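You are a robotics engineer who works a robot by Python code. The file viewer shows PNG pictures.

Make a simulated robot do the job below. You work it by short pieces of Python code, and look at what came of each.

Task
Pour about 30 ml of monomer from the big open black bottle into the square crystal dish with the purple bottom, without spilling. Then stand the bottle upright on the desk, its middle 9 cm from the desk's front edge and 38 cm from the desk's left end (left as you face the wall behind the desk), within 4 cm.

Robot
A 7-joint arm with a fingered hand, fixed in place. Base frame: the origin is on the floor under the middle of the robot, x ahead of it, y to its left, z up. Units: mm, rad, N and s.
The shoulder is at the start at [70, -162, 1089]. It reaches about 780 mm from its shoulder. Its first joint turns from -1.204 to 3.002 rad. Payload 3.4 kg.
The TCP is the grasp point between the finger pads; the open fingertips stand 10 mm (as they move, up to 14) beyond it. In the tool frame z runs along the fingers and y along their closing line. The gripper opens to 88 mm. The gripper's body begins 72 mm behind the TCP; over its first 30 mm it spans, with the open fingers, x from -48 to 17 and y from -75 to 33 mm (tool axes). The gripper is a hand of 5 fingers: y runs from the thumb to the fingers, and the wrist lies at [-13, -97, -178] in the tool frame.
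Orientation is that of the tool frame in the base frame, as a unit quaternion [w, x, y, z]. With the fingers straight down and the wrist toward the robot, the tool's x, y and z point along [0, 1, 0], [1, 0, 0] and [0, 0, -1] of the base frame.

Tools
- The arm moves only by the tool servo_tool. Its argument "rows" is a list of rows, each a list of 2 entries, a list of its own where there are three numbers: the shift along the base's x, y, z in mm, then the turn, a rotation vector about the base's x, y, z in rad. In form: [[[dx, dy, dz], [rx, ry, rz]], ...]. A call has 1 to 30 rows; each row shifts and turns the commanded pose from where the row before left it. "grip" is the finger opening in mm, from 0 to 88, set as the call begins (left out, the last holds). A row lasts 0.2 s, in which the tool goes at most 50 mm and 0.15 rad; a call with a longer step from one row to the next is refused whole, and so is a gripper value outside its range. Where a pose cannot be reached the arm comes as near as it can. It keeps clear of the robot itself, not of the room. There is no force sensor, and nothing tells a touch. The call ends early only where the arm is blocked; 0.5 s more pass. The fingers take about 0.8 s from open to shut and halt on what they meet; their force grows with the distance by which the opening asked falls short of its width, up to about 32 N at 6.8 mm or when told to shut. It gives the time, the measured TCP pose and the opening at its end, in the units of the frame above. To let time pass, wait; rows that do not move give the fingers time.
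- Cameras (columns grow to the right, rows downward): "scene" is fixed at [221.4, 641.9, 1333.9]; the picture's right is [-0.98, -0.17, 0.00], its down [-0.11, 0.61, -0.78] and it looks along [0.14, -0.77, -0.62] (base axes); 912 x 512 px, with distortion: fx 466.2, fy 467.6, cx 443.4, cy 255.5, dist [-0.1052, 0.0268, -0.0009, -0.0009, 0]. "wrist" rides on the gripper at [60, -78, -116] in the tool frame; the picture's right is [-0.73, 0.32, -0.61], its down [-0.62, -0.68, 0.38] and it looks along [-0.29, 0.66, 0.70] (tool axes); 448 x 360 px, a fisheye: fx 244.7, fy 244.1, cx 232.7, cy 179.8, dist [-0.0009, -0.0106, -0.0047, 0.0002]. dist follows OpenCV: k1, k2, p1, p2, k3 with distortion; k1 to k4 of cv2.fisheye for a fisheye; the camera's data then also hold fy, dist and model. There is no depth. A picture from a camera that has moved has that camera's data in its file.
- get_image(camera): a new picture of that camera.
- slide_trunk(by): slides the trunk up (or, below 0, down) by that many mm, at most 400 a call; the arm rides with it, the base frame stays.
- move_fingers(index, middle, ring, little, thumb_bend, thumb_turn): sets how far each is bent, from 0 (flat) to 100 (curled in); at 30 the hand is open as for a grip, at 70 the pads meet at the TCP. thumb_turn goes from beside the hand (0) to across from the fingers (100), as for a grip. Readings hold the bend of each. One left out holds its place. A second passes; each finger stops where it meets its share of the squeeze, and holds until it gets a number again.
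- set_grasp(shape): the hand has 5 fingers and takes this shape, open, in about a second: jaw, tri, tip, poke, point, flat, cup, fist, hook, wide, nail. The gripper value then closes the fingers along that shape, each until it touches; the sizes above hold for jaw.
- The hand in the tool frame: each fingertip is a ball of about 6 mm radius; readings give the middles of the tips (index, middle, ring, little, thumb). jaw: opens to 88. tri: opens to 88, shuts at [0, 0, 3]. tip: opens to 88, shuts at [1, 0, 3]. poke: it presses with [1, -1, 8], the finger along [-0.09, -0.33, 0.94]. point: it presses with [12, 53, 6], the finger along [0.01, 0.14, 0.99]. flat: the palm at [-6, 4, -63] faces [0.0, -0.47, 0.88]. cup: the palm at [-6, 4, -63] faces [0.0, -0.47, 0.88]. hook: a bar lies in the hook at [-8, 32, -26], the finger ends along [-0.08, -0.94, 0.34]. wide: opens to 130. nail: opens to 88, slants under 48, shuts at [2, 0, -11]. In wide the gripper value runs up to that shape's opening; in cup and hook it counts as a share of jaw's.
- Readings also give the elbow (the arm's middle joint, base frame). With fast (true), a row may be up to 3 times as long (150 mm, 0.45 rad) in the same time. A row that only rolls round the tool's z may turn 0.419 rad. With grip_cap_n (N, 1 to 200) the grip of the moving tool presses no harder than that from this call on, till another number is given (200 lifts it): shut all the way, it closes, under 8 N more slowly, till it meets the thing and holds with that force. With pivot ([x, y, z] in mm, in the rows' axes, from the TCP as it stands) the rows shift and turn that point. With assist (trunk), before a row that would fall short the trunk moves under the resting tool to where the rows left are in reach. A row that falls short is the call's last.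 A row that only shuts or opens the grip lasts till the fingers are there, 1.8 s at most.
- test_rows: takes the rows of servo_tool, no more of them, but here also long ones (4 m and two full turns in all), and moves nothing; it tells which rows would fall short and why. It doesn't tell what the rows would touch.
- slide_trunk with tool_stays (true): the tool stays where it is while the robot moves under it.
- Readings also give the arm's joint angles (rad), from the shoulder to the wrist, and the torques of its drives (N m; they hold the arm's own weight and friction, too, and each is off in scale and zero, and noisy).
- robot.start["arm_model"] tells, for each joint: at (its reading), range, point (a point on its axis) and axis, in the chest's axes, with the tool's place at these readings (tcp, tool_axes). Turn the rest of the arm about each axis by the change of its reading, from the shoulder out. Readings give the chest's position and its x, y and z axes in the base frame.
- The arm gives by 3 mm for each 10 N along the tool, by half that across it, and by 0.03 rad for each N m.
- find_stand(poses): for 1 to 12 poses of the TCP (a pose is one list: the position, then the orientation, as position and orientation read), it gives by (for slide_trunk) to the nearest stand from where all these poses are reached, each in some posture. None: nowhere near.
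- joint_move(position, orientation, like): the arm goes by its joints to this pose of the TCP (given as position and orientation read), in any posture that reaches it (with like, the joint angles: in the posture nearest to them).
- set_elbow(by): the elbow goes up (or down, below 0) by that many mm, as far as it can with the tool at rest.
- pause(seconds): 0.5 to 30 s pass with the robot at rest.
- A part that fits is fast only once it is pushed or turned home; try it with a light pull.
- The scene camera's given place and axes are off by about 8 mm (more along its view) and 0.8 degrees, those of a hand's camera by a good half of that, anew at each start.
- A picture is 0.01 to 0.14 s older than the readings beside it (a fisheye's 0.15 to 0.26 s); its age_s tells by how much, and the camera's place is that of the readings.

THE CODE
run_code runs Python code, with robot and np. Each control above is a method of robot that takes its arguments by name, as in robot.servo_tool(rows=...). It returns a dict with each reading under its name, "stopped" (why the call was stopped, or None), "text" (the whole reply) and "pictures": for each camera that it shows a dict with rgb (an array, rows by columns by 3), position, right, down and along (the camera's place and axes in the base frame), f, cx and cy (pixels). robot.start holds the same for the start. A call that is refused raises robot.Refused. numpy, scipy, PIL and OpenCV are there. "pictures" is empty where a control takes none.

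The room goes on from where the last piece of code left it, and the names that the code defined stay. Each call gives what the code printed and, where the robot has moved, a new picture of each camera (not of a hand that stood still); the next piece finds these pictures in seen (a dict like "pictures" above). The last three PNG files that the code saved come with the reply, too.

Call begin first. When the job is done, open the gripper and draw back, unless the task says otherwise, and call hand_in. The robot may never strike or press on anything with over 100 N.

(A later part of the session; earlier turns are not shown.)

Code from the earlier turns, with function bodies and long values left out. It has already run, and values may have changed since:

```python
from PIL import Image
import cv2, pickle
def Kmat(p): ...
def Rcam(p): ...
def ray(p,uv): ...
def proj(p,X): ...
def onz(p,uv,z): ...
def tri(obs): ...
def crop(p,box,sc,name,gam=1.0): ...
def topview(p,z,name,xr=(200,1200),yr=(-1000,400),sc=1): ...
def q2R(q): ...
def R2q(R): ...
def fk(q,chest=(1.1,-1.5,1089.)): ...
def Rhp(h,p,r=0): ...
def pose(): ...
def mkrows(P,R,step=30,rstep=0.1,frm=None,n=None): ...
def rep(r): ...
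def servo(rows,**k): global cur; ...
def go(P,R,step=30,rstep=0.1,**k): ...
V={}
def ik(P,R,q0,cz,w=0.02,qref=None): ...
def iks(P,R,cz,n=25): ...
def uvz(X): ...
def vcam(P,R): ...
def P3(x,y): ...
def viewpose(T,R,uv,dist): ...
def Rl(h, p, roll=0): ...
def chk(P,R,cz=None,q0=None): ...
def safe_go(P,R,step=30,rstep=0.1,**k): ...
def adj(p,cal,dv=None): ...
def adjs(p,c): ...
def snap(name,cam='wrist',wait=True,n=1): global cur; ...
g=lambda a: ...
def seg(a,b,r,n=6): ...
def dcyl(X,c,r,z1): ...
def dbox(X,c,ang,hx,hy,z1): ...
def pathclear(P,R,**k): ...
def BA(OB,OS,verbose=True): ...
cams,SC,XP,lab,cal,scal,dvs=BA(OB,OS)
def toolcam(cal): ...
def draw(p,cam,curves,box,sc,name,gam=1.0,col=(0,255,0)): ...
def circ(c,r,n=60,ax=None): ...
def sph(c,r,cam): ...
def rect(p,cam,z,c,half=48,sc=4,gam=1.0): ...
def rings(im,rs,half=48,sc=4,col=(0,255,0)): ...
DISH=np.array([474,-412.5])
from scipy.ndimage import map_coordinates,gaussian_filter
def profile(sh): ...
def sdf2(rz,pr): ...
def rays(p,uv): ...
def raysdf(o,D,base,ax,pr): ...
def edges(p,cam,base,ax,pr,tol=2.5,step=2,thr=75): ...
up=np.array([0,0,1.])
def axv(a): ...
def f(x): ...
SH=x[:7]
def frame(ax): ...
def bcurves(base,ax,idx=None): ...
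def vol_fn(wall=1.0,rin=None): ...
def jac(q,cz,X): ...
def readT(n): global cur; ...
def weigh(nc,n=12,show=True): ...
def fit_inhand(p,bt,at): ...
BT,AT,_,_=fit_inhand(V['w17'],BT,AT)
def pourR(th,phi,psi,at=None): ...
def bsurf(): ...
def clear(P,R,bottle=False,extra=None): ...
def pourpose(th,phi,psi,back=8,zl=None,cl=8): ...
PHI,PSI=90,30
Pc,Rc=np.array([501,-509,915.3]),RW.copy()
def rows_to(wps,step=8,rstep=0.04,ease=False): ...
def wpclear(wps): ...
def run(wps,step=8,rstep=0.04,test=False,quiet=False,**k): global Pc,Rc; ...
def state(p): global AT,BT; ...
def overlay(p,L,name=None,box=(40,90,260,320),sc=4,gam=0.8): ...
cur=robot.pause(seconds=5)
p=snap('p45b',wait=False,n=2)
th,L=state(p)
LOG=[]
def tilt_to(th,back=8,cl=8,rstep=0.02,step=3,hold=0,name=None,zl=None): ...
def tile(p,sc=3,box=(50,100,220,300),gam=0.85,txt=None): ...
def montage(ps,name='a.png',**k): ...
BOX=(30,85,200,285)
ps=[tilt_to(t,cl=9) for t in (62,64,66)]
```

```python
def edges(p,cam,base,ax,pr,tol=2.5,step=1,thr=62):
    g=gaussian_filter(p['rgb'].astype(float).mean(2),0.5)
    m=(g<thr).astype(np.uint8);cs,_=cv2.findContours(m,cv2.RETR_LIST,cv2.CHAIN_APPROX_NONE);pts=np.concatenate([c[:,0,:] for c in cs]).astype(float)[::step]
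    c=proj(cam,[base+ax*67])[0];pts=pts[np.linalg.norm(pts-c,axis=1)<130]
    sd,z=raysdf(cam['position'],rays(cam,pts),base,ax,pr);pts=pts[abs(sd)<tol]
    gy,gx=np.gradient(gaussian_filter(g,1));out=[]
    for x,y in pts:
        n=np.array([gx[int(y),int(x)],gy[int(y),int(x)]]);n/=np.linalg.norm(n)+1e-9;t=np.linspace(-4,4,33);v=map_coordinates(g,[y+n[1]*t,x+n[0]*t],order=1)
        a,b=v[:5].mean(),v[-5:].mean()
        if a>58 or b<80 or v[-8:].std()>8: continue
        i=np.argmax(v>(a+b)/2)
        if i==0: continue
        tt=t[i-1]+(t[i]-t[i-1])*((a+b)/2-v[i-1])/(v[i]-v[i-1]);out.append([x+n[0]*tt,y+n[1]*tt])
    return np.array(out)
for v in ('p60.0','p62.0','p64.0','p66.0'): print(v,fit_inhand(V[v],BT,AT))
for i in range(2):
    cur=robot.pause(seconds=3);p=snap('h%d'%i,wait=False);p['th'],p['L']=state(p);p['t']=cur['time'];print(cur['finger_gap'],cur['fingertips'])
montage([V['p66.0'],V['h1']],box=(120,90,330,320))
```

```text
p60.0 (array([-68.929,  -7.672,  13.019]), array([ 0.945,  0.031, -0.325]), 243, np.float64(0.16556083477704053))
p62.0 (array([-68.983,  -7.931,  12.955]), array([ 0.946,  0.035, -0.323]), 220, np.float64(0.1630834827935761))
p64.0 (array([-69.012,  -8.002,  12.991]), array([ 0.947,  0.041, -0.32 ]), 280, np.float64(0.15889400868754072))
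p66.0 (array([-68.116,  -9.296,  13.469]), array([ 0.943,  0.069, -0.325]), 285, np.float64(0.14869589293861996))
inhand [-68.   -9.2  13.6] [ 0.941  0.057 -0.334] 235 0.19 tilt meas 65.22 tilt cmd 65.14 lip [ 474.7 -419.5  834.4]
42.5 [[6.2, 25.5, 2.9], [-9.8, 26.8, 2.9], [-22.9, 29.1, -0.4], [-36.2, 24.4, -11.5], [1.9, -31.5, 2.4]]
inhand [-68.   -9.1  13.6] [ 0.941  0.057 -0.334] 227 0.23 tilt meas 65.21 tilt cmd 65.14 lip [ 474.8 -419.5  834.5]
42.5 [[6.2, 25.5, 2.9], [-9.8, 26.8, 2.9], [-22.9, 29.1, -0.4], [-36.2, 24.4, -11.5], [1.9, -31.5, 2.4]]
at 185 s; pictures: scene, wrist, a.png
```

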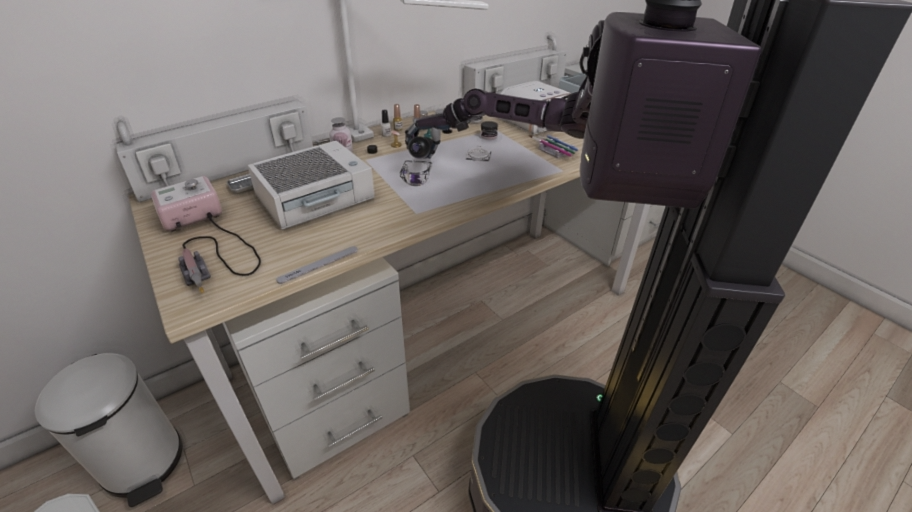

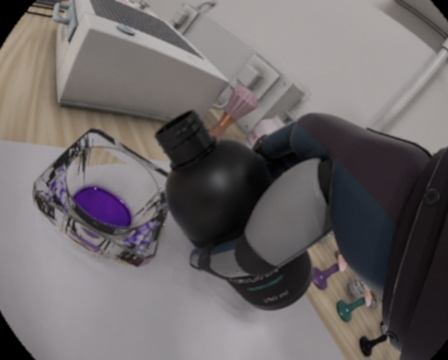

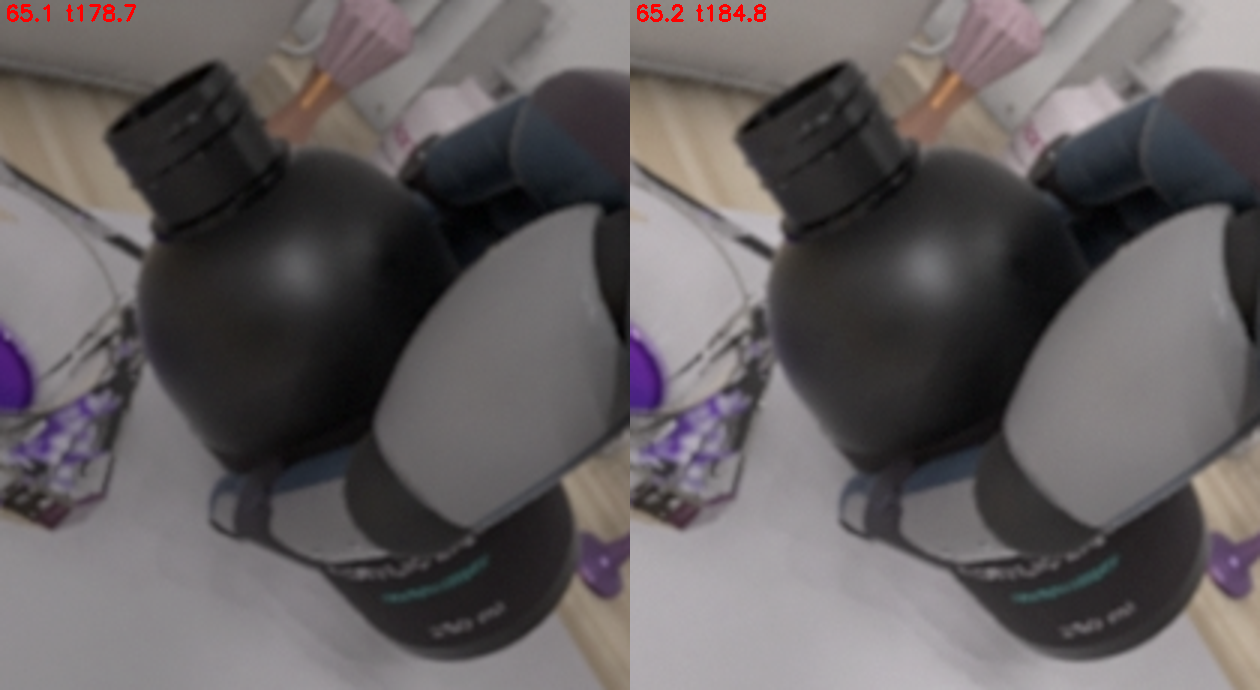

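```python
BT,AT=np.array([-68.05,-9.2,13.55]),np.array([0.942,0.061,-0.331]);AT/=np.linalg.norm(AT)
REF=V['h1']
def track(p,ref):
    out=[]
    for box in ((164,119,203,158),(250,275,300,300)):
        g0=cv2.cvtColor(ref['rgb'],cv2.COLOR_RGB2GRAY).astype(np.float32);g1=cv2.cvtColor(p['rgb'],cv2.COLOR_RGB2GRAY).astype(np.float32)
        if box[0]==164: box=(150,106,215,168);g0=np.clip(g0,50,75);g1=np.clip(g1,50,75)
        t=g0[box[1]:box[3],box[0]:box[2]];m=cv2.matchTemplate(g1[box[1]-6:box[3]+6,box[0]-6:box[2]+6],t,cv2.TM_CCOEFF_NORMED)
        y,x=np.unravel_index(m.argmax(),m.shape);y=min(max(y,1),11);x=min(max(x,1),11)
        sx=(m[y,x-1]-m[y,x+1])/(2*(m[y,x-1]-2*m[y,x]+m[y,x+1]));sy=(m[y-1,x]-m[y+1,x])/(2*(m[y-1,x]-2*m[y,x]+m[y+1,x]));out+=[x+sx-6,y+sy-6]
    return np.round(out,1)
def state(p):
    aw=p['R']@AT;th=np.degrees(np.arccos(aw[2]));ac=Rc@AT
    dw=-(up-aw*aw[2]);dw/=np.linalg.norm(dw);L=p['tcp']+p['R']@(BT+AT*SH[4])+dw*10.4
    thj=np.degrees(np.arccos((fk(p['q'])[1]@AT)[2]))
    print('t',cur['time'],'tilt meas %.2f joints %.2f cmd %.2f'%(th,thj,np.degrees(np.arccos(ac[2]))),'lip',L.round(1),'shift px',track(p,REF),'gap',cur['finger_gap']);return th,L
ps=[tilt_to(t,cl=9) for t in (66.5,68,69)];montage(ps,box=BOX)
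```

```text
t 186.5 tilt meas 66.52 joints 66.63 cmd 66.50 lip [ 473.4 -418.4  832.7] shift px [-0.  -0.2 -0.  -0. ] gap 42.5
t 188.1 tilt meas 68.07 joints 68.36 cmd 68.00 lip [ 474.3 -419.4  833.5] shift px [ 0.1 -0.4 -0.   0. ] gap 42.5
t 189.4 tilt meas 68.97 joints 69.06 cmd 69.00 lip [ 474.5 -418.5  832.8] shift px [ 0.1 -0.2 -0.   0. ] gap 42.5
at 189 s; pictures: scene, wrist, a.png
```

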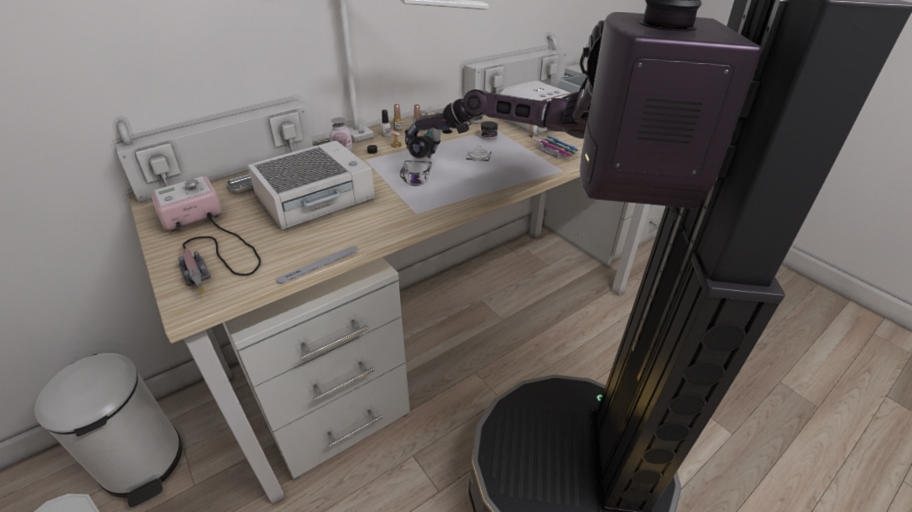

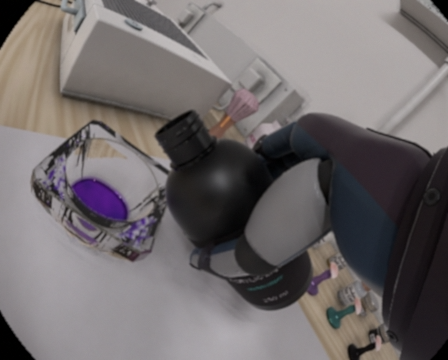

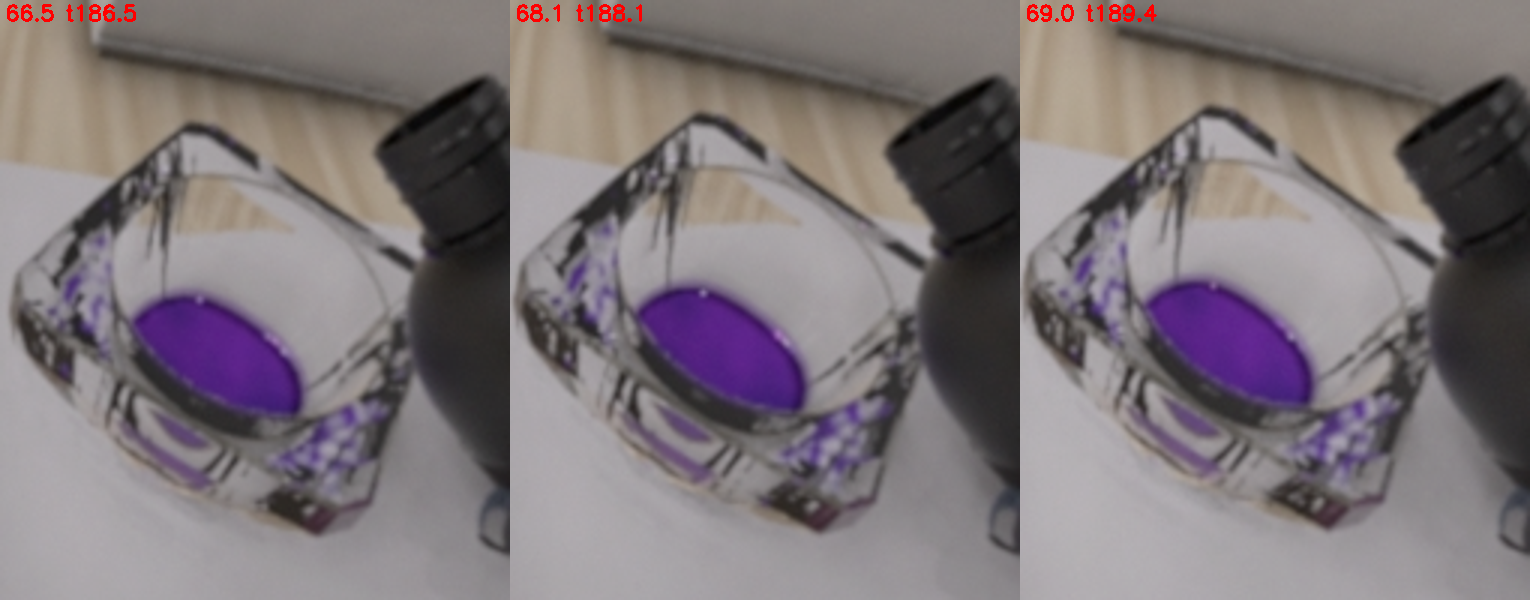

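```python
BOX=(25,80,195,270)
ps=[tilt_to(t,cl=9) for t in (70,71,72)];montage(ps,box=BOX)
```

```text
t 190.7 tilt meas 69.82 joints 70.04 cmd 70.00 lip [ 473.4 -418.7  831.3] shift px [ 0.1 -0.3 -0.1 -0. ] gap 42.5
t 192.2 tilt meas 71.05 joints 71.22 cmd 71.00 lip [ 473.7 -419.3  830.5] shift px [ 0.2 -0.4 -0.1 -0. ] gap 42.5
t 193.5 tilt meas 71.94 joints 72.03 cmd 72.00 lip [ 474.8 -418.   829.8] shift px [ 0.2 -0.4 -0.1 -0. ] gap 42.5
at 193 s; pictures: scene, wrist, a.png
```

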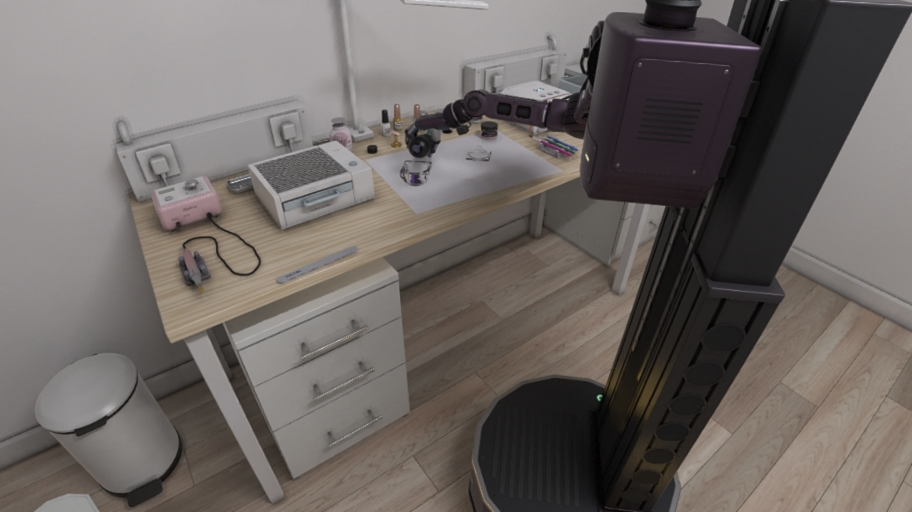

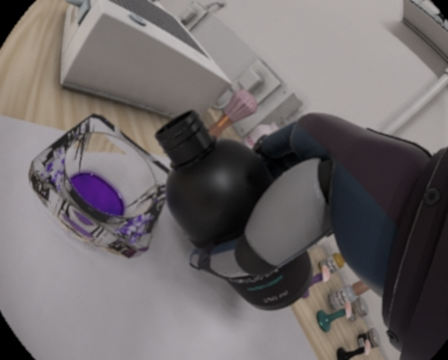

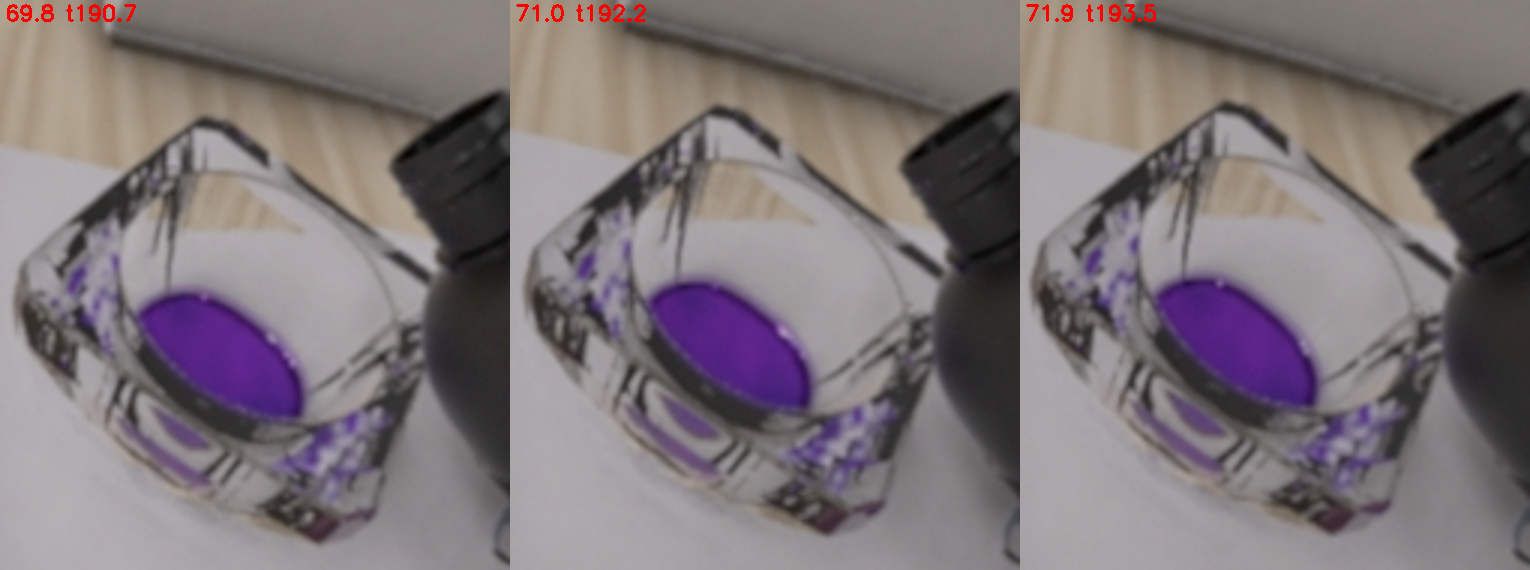

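```python
ps=[tilt_to(t,cl=9) for t in (73,74)];montage(ps,box=BOX,sc=4)
```

```text
t 194.9 tilt meas 72.93 joints 73.10 cmd 73.00 lip [ 474.8 -417.5  828.2] shift px [ 0.2 -0.6 -0.1 -0. ] gap 42.5
t 196.5 tilt meas 73.86 joints 73.98 cmd 74.00 lip [ 473.3 -418.8  827.1] shift px [ 0.2 -0.4 -0.1 -0. ] gap 42.4
at 196 s; pictures: scene, wrist, a.png
```

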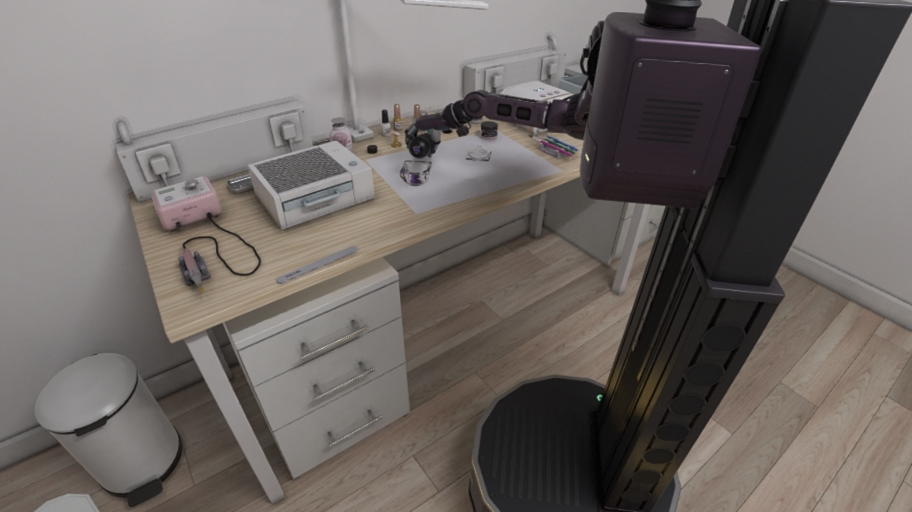

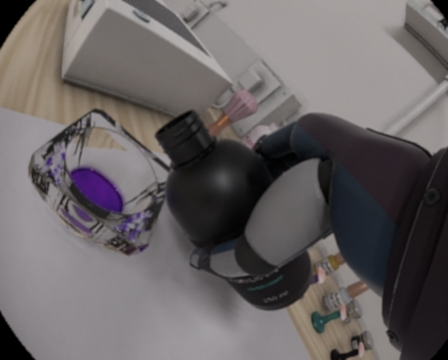

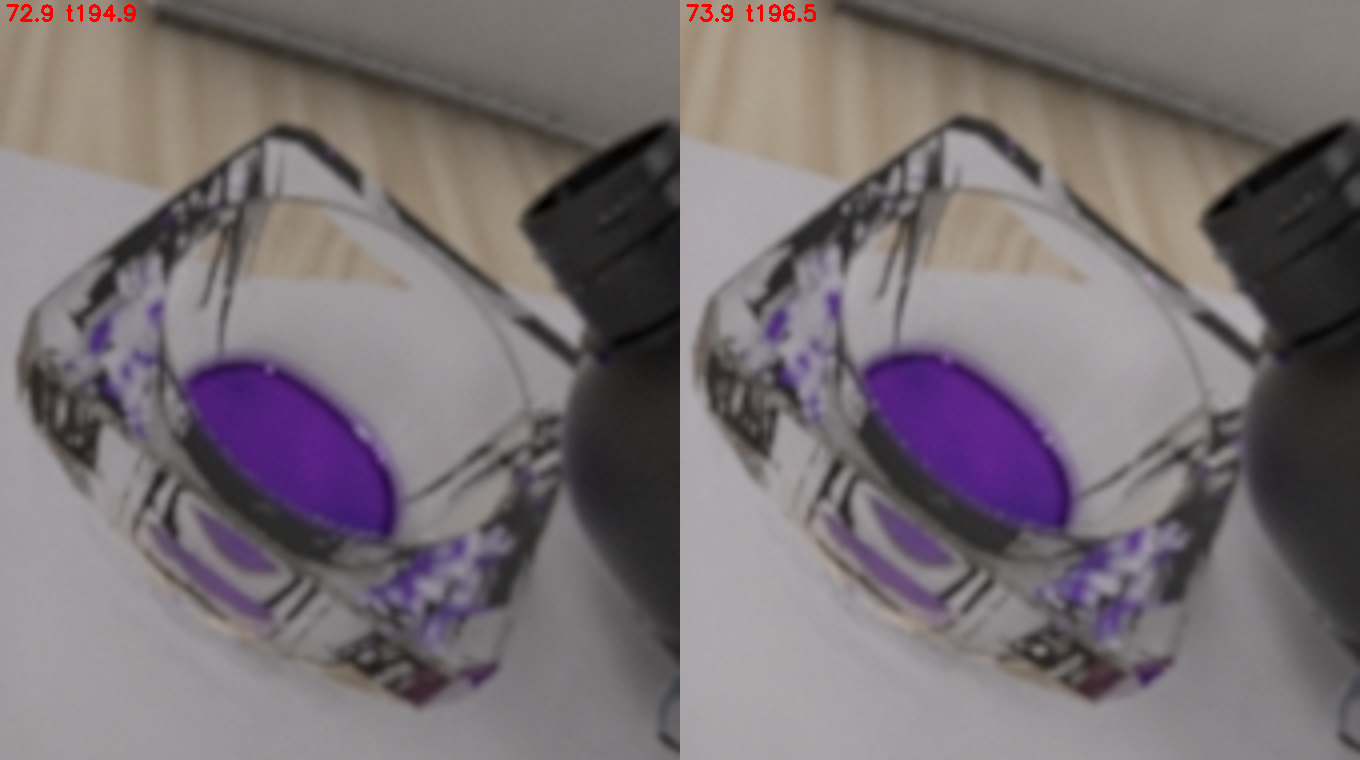

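```python
ps=[tilt_to(t,cl=9) for t in (75,76)];montage(ps,box=BOX,sc=4)
```

```text
t 197.9 tilt meas 75.19 joints 75.40 cmd 75.00 lip [ 472.2 -418.3  826.4] shift px [ 0.2 -0.6 -0.1 -0. ] gap 42.4
t 199.3 tilt meas 76.23 joints 76.34 cmd 76.00 lip [ 473.4 -420.1  825.4] shift px [ 0.2 -0.5 -0.1 -0. ] gap 42.4
at 199 s; pictures: scene, wrist, a.png
```

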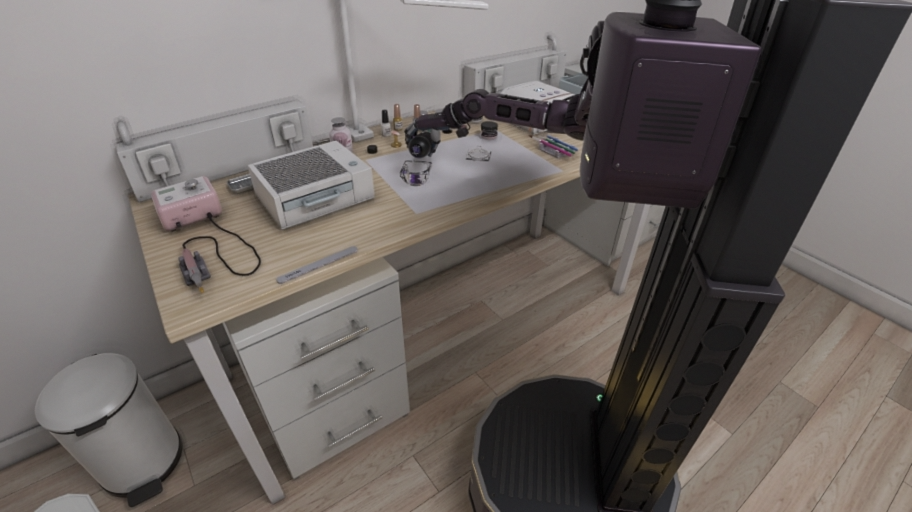

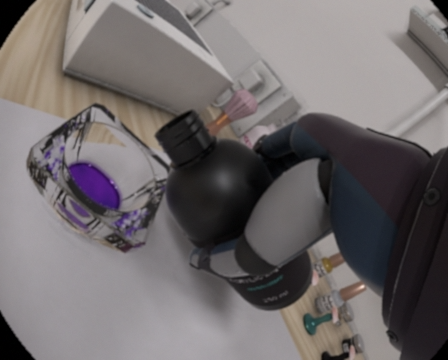

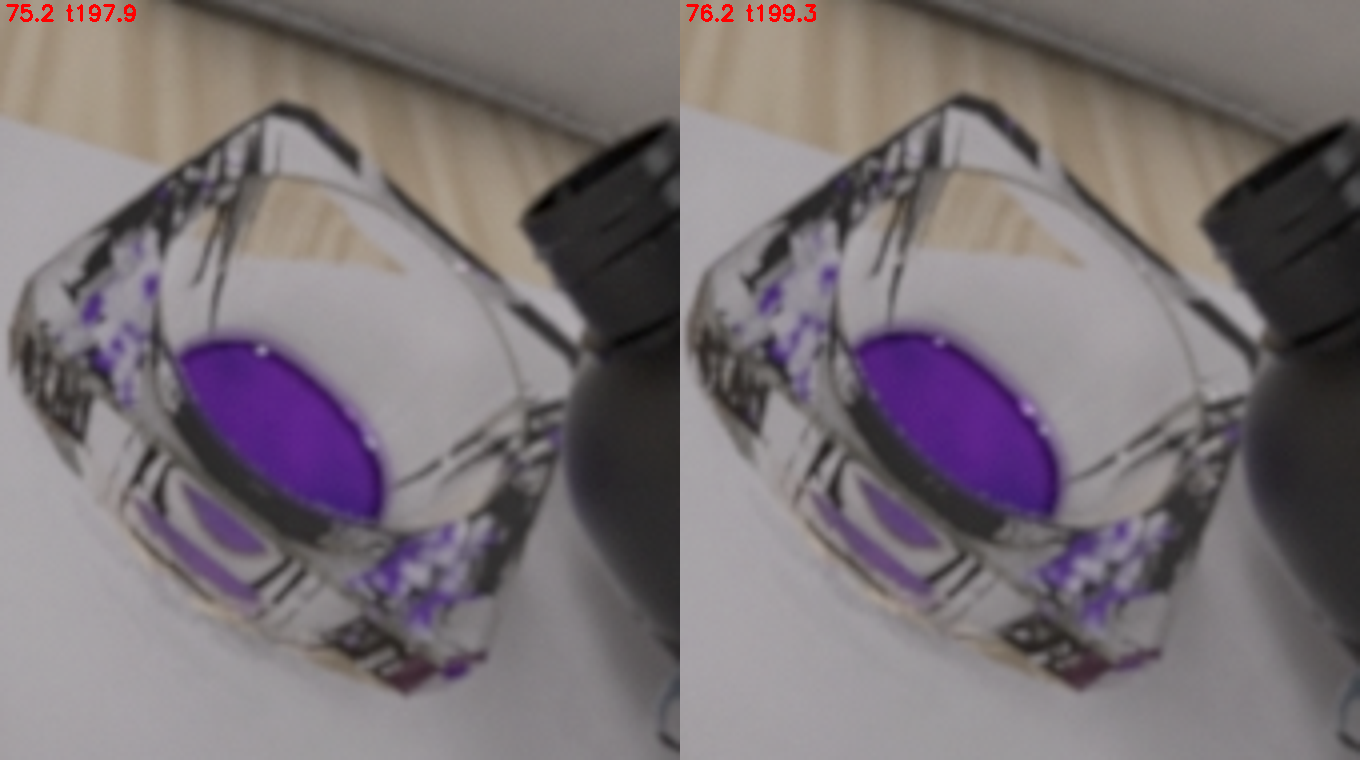

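```python
ps=[tilt_to(t,cl=9) for t in (77,78)];montage(ps,box=BOX,sc=4)
crop(robot.get_image(camera='scene')['pictures']['scene'],(385,120,455,195),10,'b.png',0.6)
```

```text
t 200.6 tilt meas 76.99 joints 77.27 cmd 77.00 lip [ 474.5 -418.5  824.3] shift px [ 0.2 -0.6 -0.1 -0. ] gap 42.4
t 202.0 tilt meas 77.88 joints 78.04 cmd 78.00 lip [ 474.5 -418.4  824.5] shift px [ 0.4 -0.5 -0.1 -0. ] gap 42.4
at 204 s; pictures: scene, wrist, a.png, b.png
```

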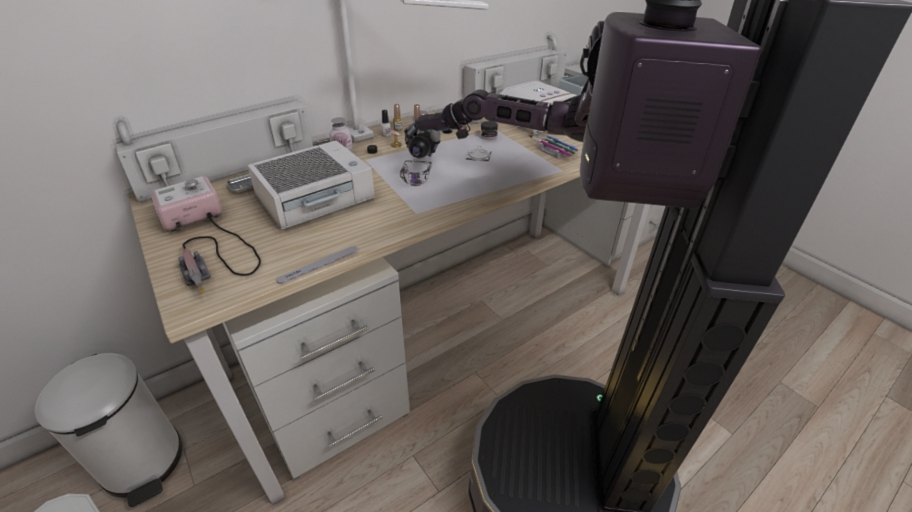

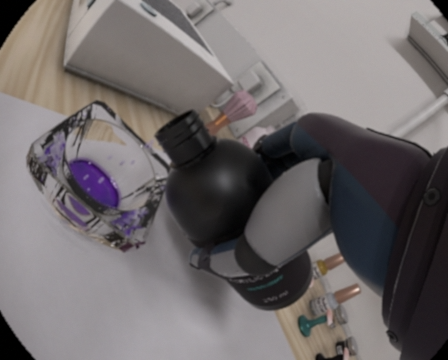

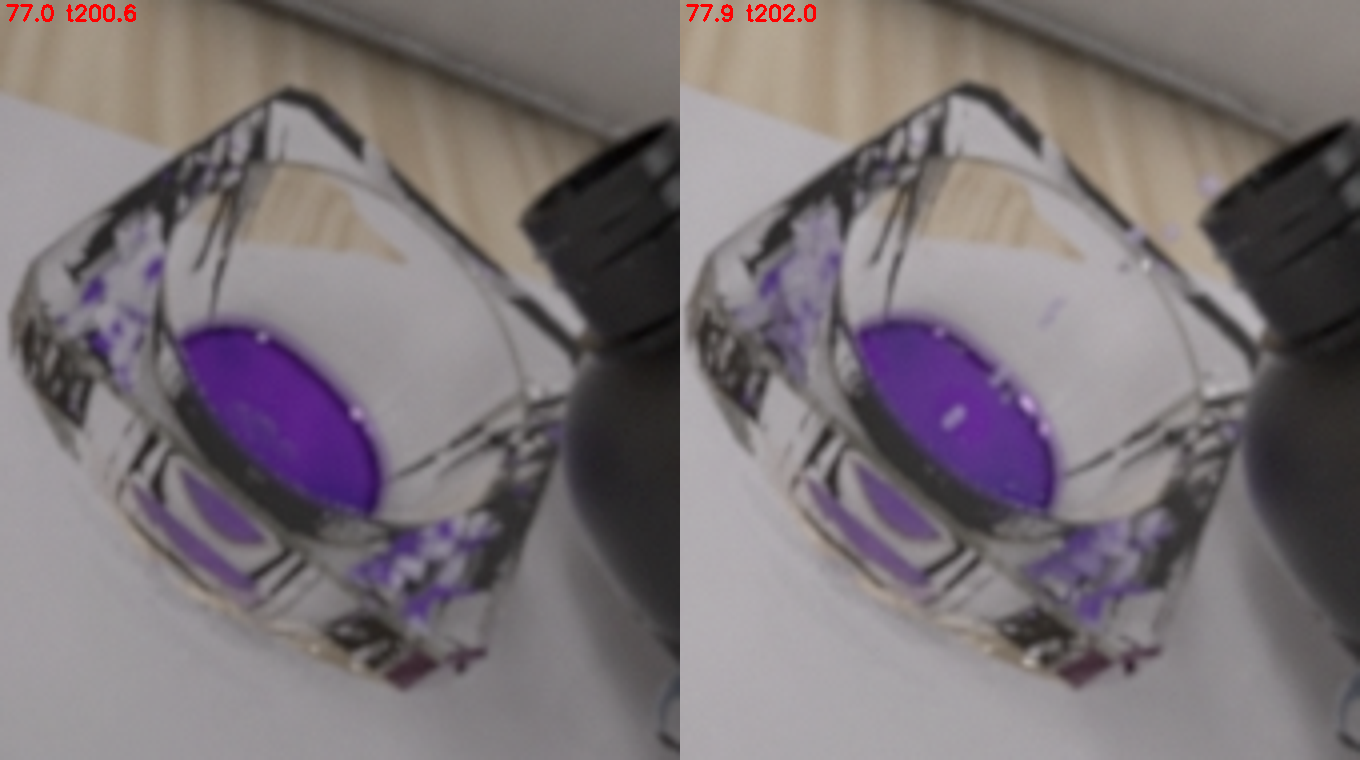

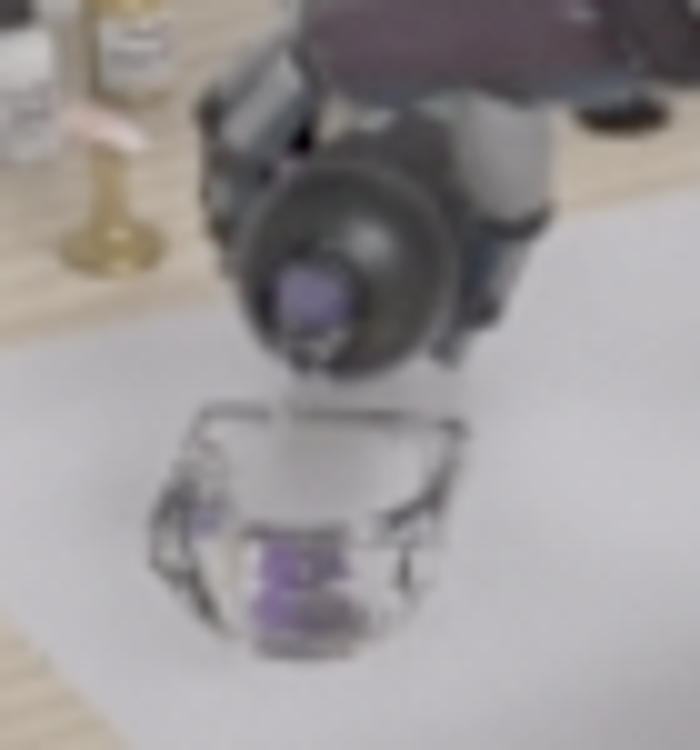

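```python
def look(name,dt=0.5,n=1):
    global cur
    cur=robot.pause(seconds=dt);p=snap(name,wait=False,n=n);p['th'],p['L']=state(p);p['t']=cur['time'];return p
ps=[look('a%d'%i,dt) for i,dt in enumerate((0.5,2,3,4,5,5))]
Image.fromarray(np.vstack([np.hstack([tile(p,box=BOX) for p in ps[i:i+3]]) for i in (0,3)])).save('a.png')
```

```text
t 206.3 tilt meas 77.88 joints 78.04 cmd 78.00 lip [ 474.5 -418.4  824.5] shift px [ 0.3 -0.6 -0.1 -0. ] gap 42.4
t 208.4 tilt meas 77.88 joints 78.04 cmd 78.00 lip [ 474.5 -418.4  824.5] shift px [ 0.3 -0.6 -0.1 -0. ] gap 42.4
t 211.5 tilt meas 77.88 joints 78.04 cmd 78.00 lip [ 474.5 -418.4  824.5] shift px [ 0.3 -0.6 -0.1 -0. ] gap 42.4
t 215.5 tilt meas 77.88 joints 78.04 cmd 78.00 lip [ 474.5 -418.4  824.5] shift px [ 0.3 -0.5 -0.1 -0. ] gap 42.4
t 220.8 tilt meas 77.88 joints 78.04 cmd 78.00 lip [ 474.5 -418.4  824.5] shift px [ 0.3 -0.5 -0.1 -0. ] gap 42.4
t 225.8 tilt meas 77.88 joints 78.04 cmd 78.00 lip [ 474.5 -418.4  824.5] shift px [ 0.4 -0.5 -0.1 -0. ] gap 42.4
at 226 s; pictures: scene, wrist, a.png
```

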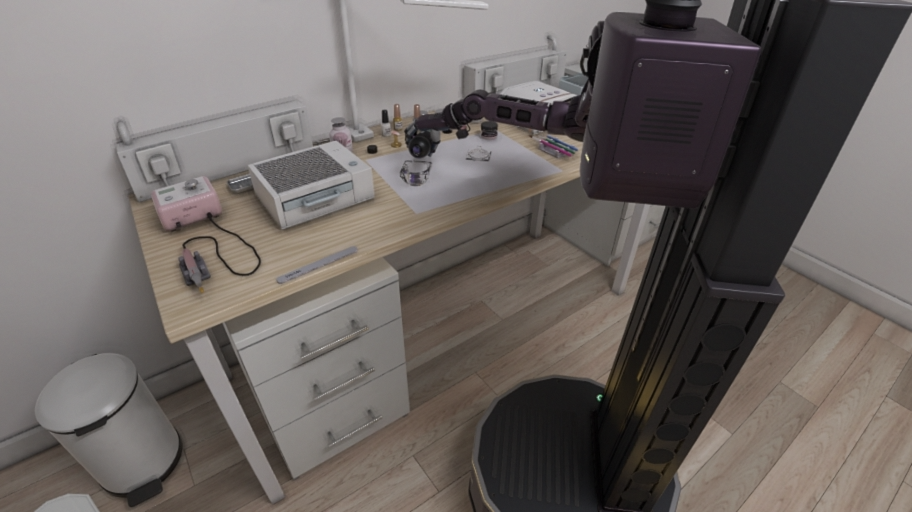

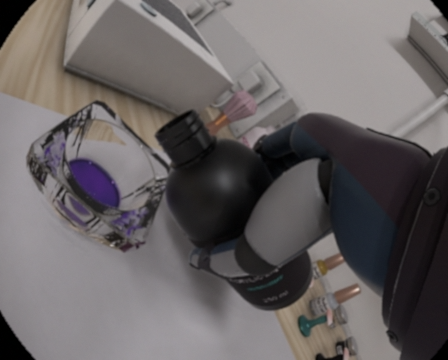

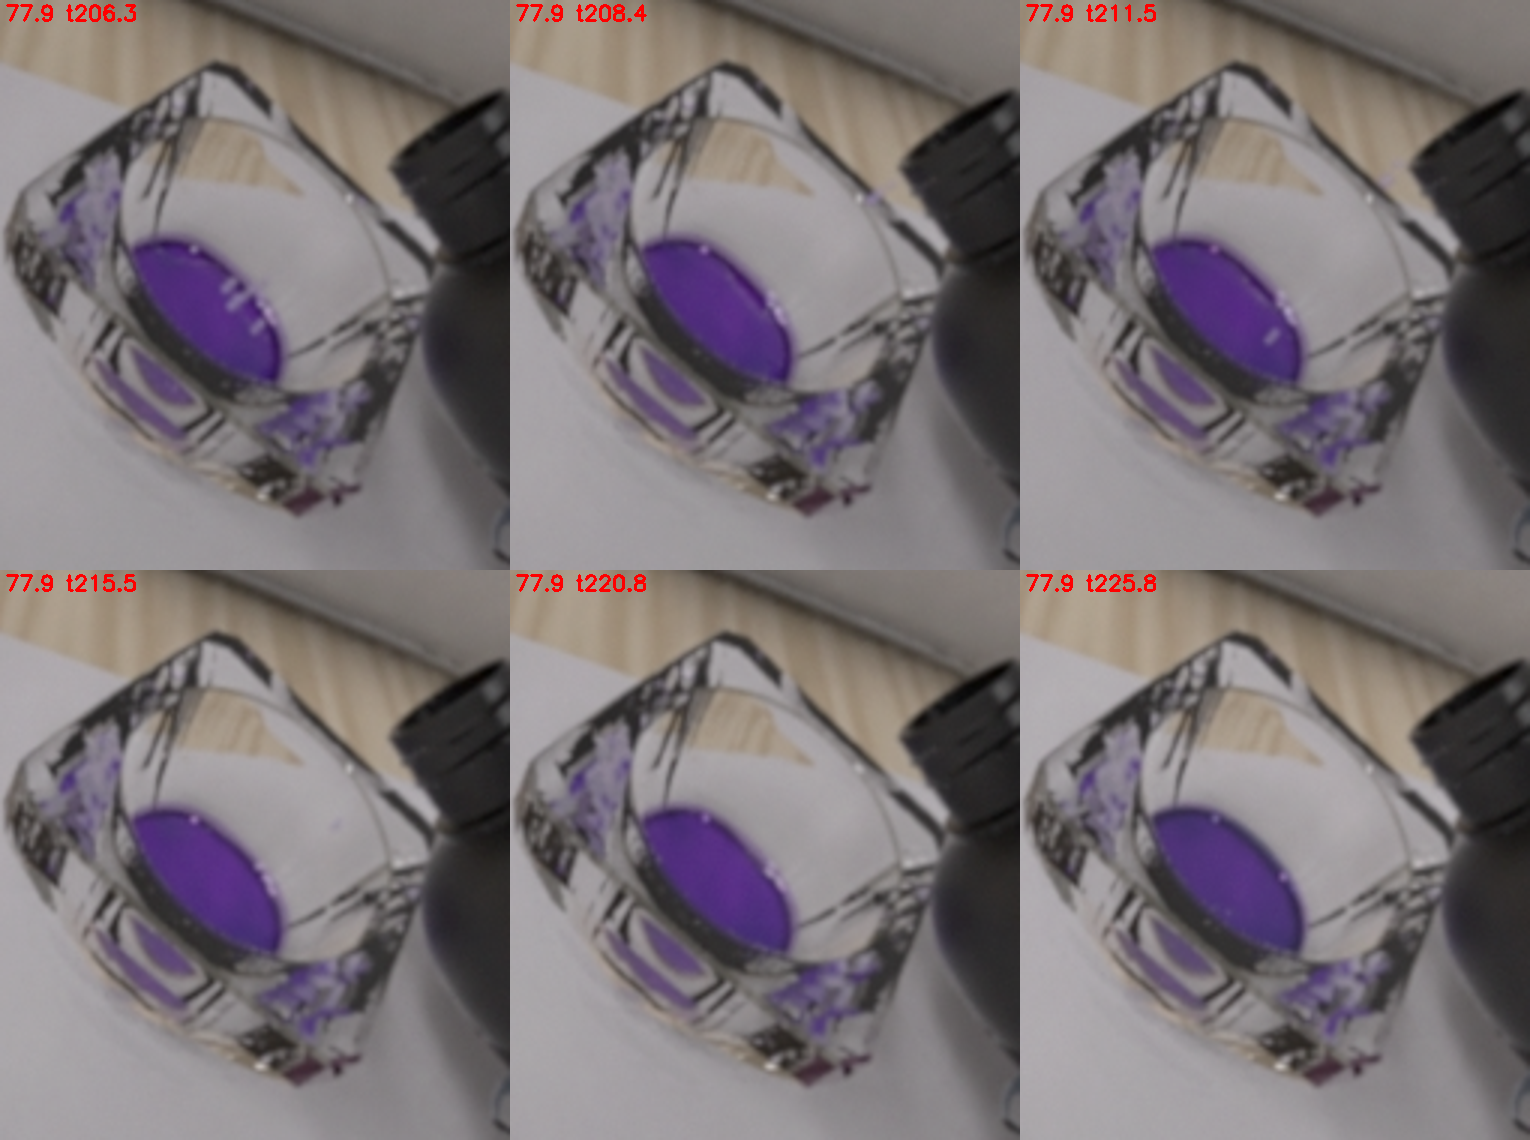

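```python
def norm_img(p,reg=(slice(270,330),slice(90,160))):
    a=p['rgb'].astype(np.float32);return a/a[reg].mean((0,1))*150
def dtile(a,b,box=(45,120,150,230),sc=5,k=6):
    d=np.clip(128+k*gaussian_filter(norm_img(a)-norm_img(b),(0.6,0.6,0)),0,255).astype(np.uint8)
    return np.array(Image.fromarray(d).crop(box).resize(((box[2]-box[0])*sc,(box[3]-box[1])*sc),Image.BICUBIC))
Image.fromarray(np.hstack([dtile(V['a1'],V['p78.0']),dtile(V['a3'],V['p78.0']),dtile(V['a5'],V['p78.0'])])).save('a.png')
Image.fromarray(np.vstack([np.hstack([rings(rect(V[v],adj(V[v],cal),z,DISH,half=40,sc=4.5),[20,24,29],half=40,sc=4.5) for v in ('p76.0','p77.0','p78.0','a5')]) for z in (792,762)])).save('b.png')
```

```text
at 226 s; pictures: a.png, b.png
```

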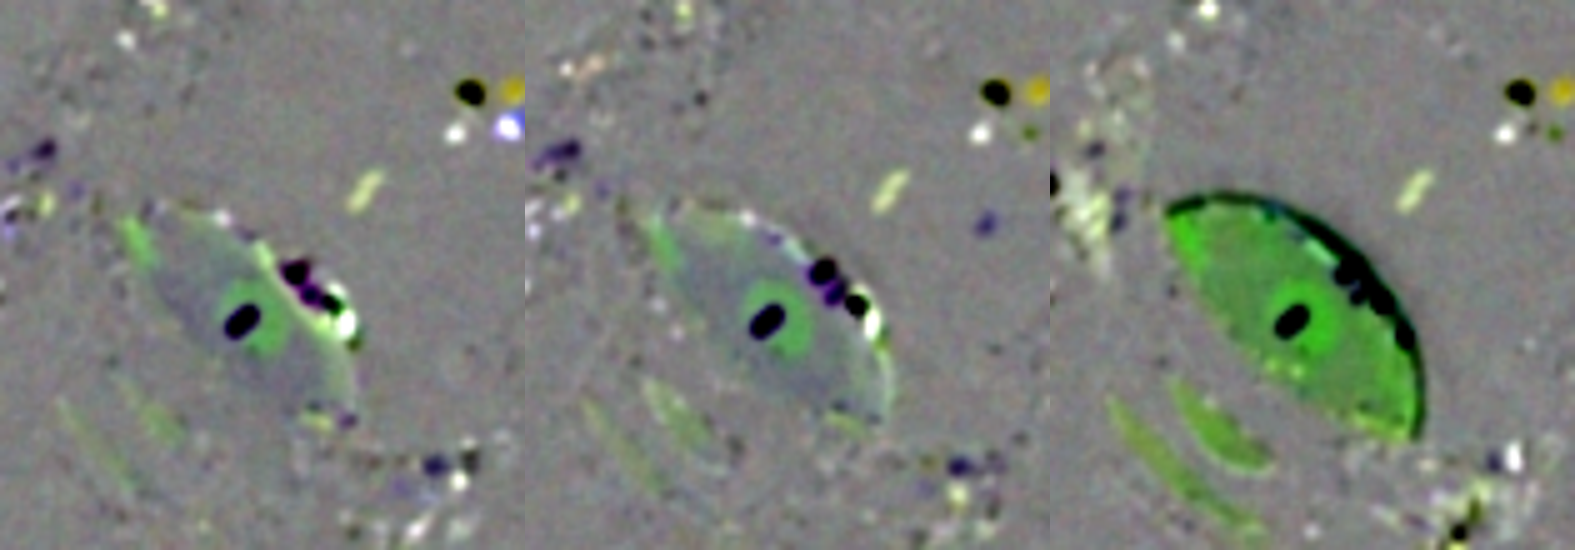

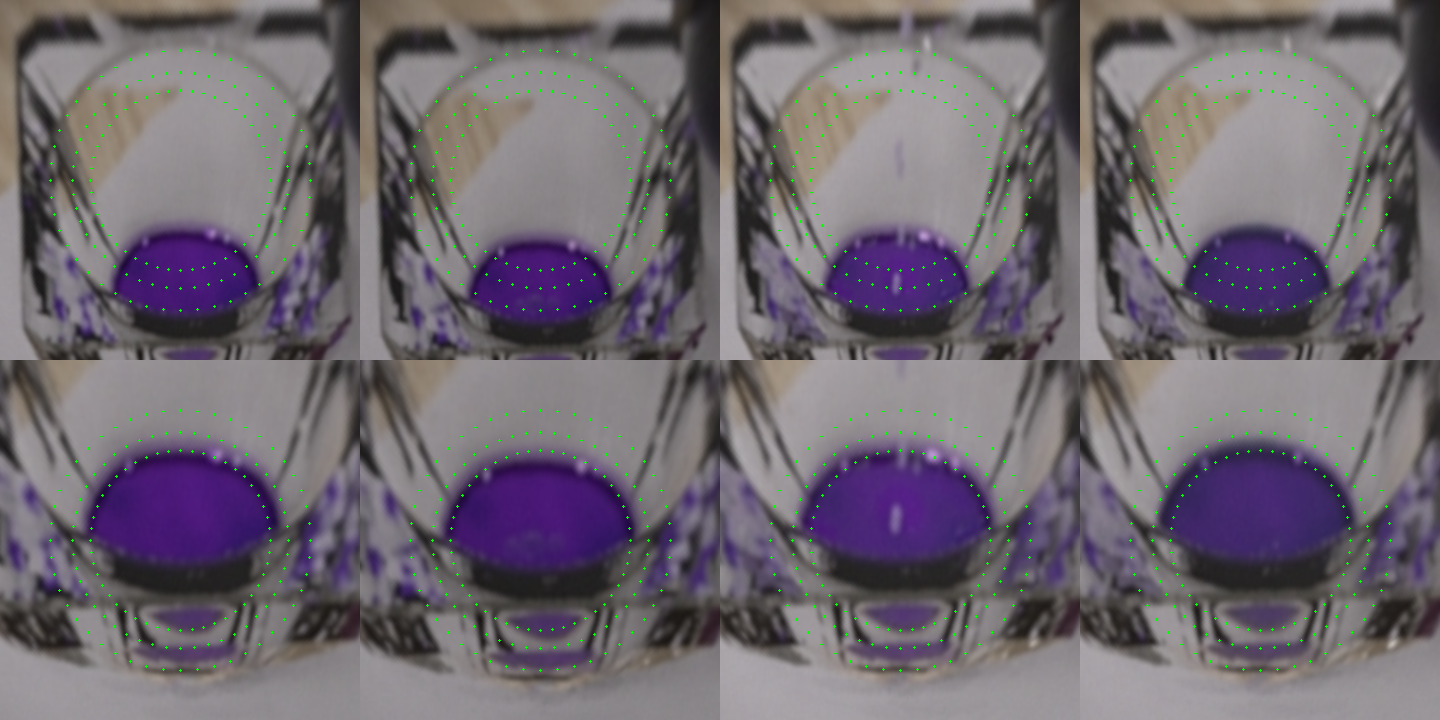

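```python
ps=[tilt_to(79.3,cl=9,rstep=0.008)]+[look('b%d'%i,dt) for i,dt in enumerate((1,2,3,5,6))]
Image.fromarray(np.vstack([np.hstack([tile(p,box=BOX) for p in ps[i:i+3]]) for i in (0,3)])).save('a.png')
```

```text
t 227.5 tilt meas 79.46 joints 79.60 cmd 79.30 lip [ 472.4 -419.8  823.4] shift px [ 0.3 -0.6 -0.1 -0. ] gap 42.4
t 229.3 tilt meas 79.46 joints 79.60 cmd 79.30 lip [ 472.4 -419.8  823.5] shift px [ 0.2 -0.7 -0.1 -0. ] gap 42.4
t 232.1 tilt meas 79.46 joints 79.60 cmd 79.30 lip [ 472.3 -419.8  823.5] shift px [ 0.3 -0.5 -0.1 -0. ] gap 42.4
t 235.9 tilt meas 79.46 joints 79.60 cmd 79.30 lip [ 472.3 -419.8  823.5] shift px [ 0.5 -0.2 -0.1 -0. ] gap 42.4
t 241.7 tilt meas 79.46 joints 79.60 cmd 79.30 lip [ 472.3 -419.8  823.5] shift px [ 0.3 -0.6 -0.1 -0. ] gap 42.4
t 248.2 tilt meas 79.46 joints 79.60 cmd 79.30 lip [ 472.3 -419.8  823.5] shift px [ 0.4 -0.6 -0.1 -0. ] gap 42.4
at 249 s; pictures: scene, wrist, a.png
```

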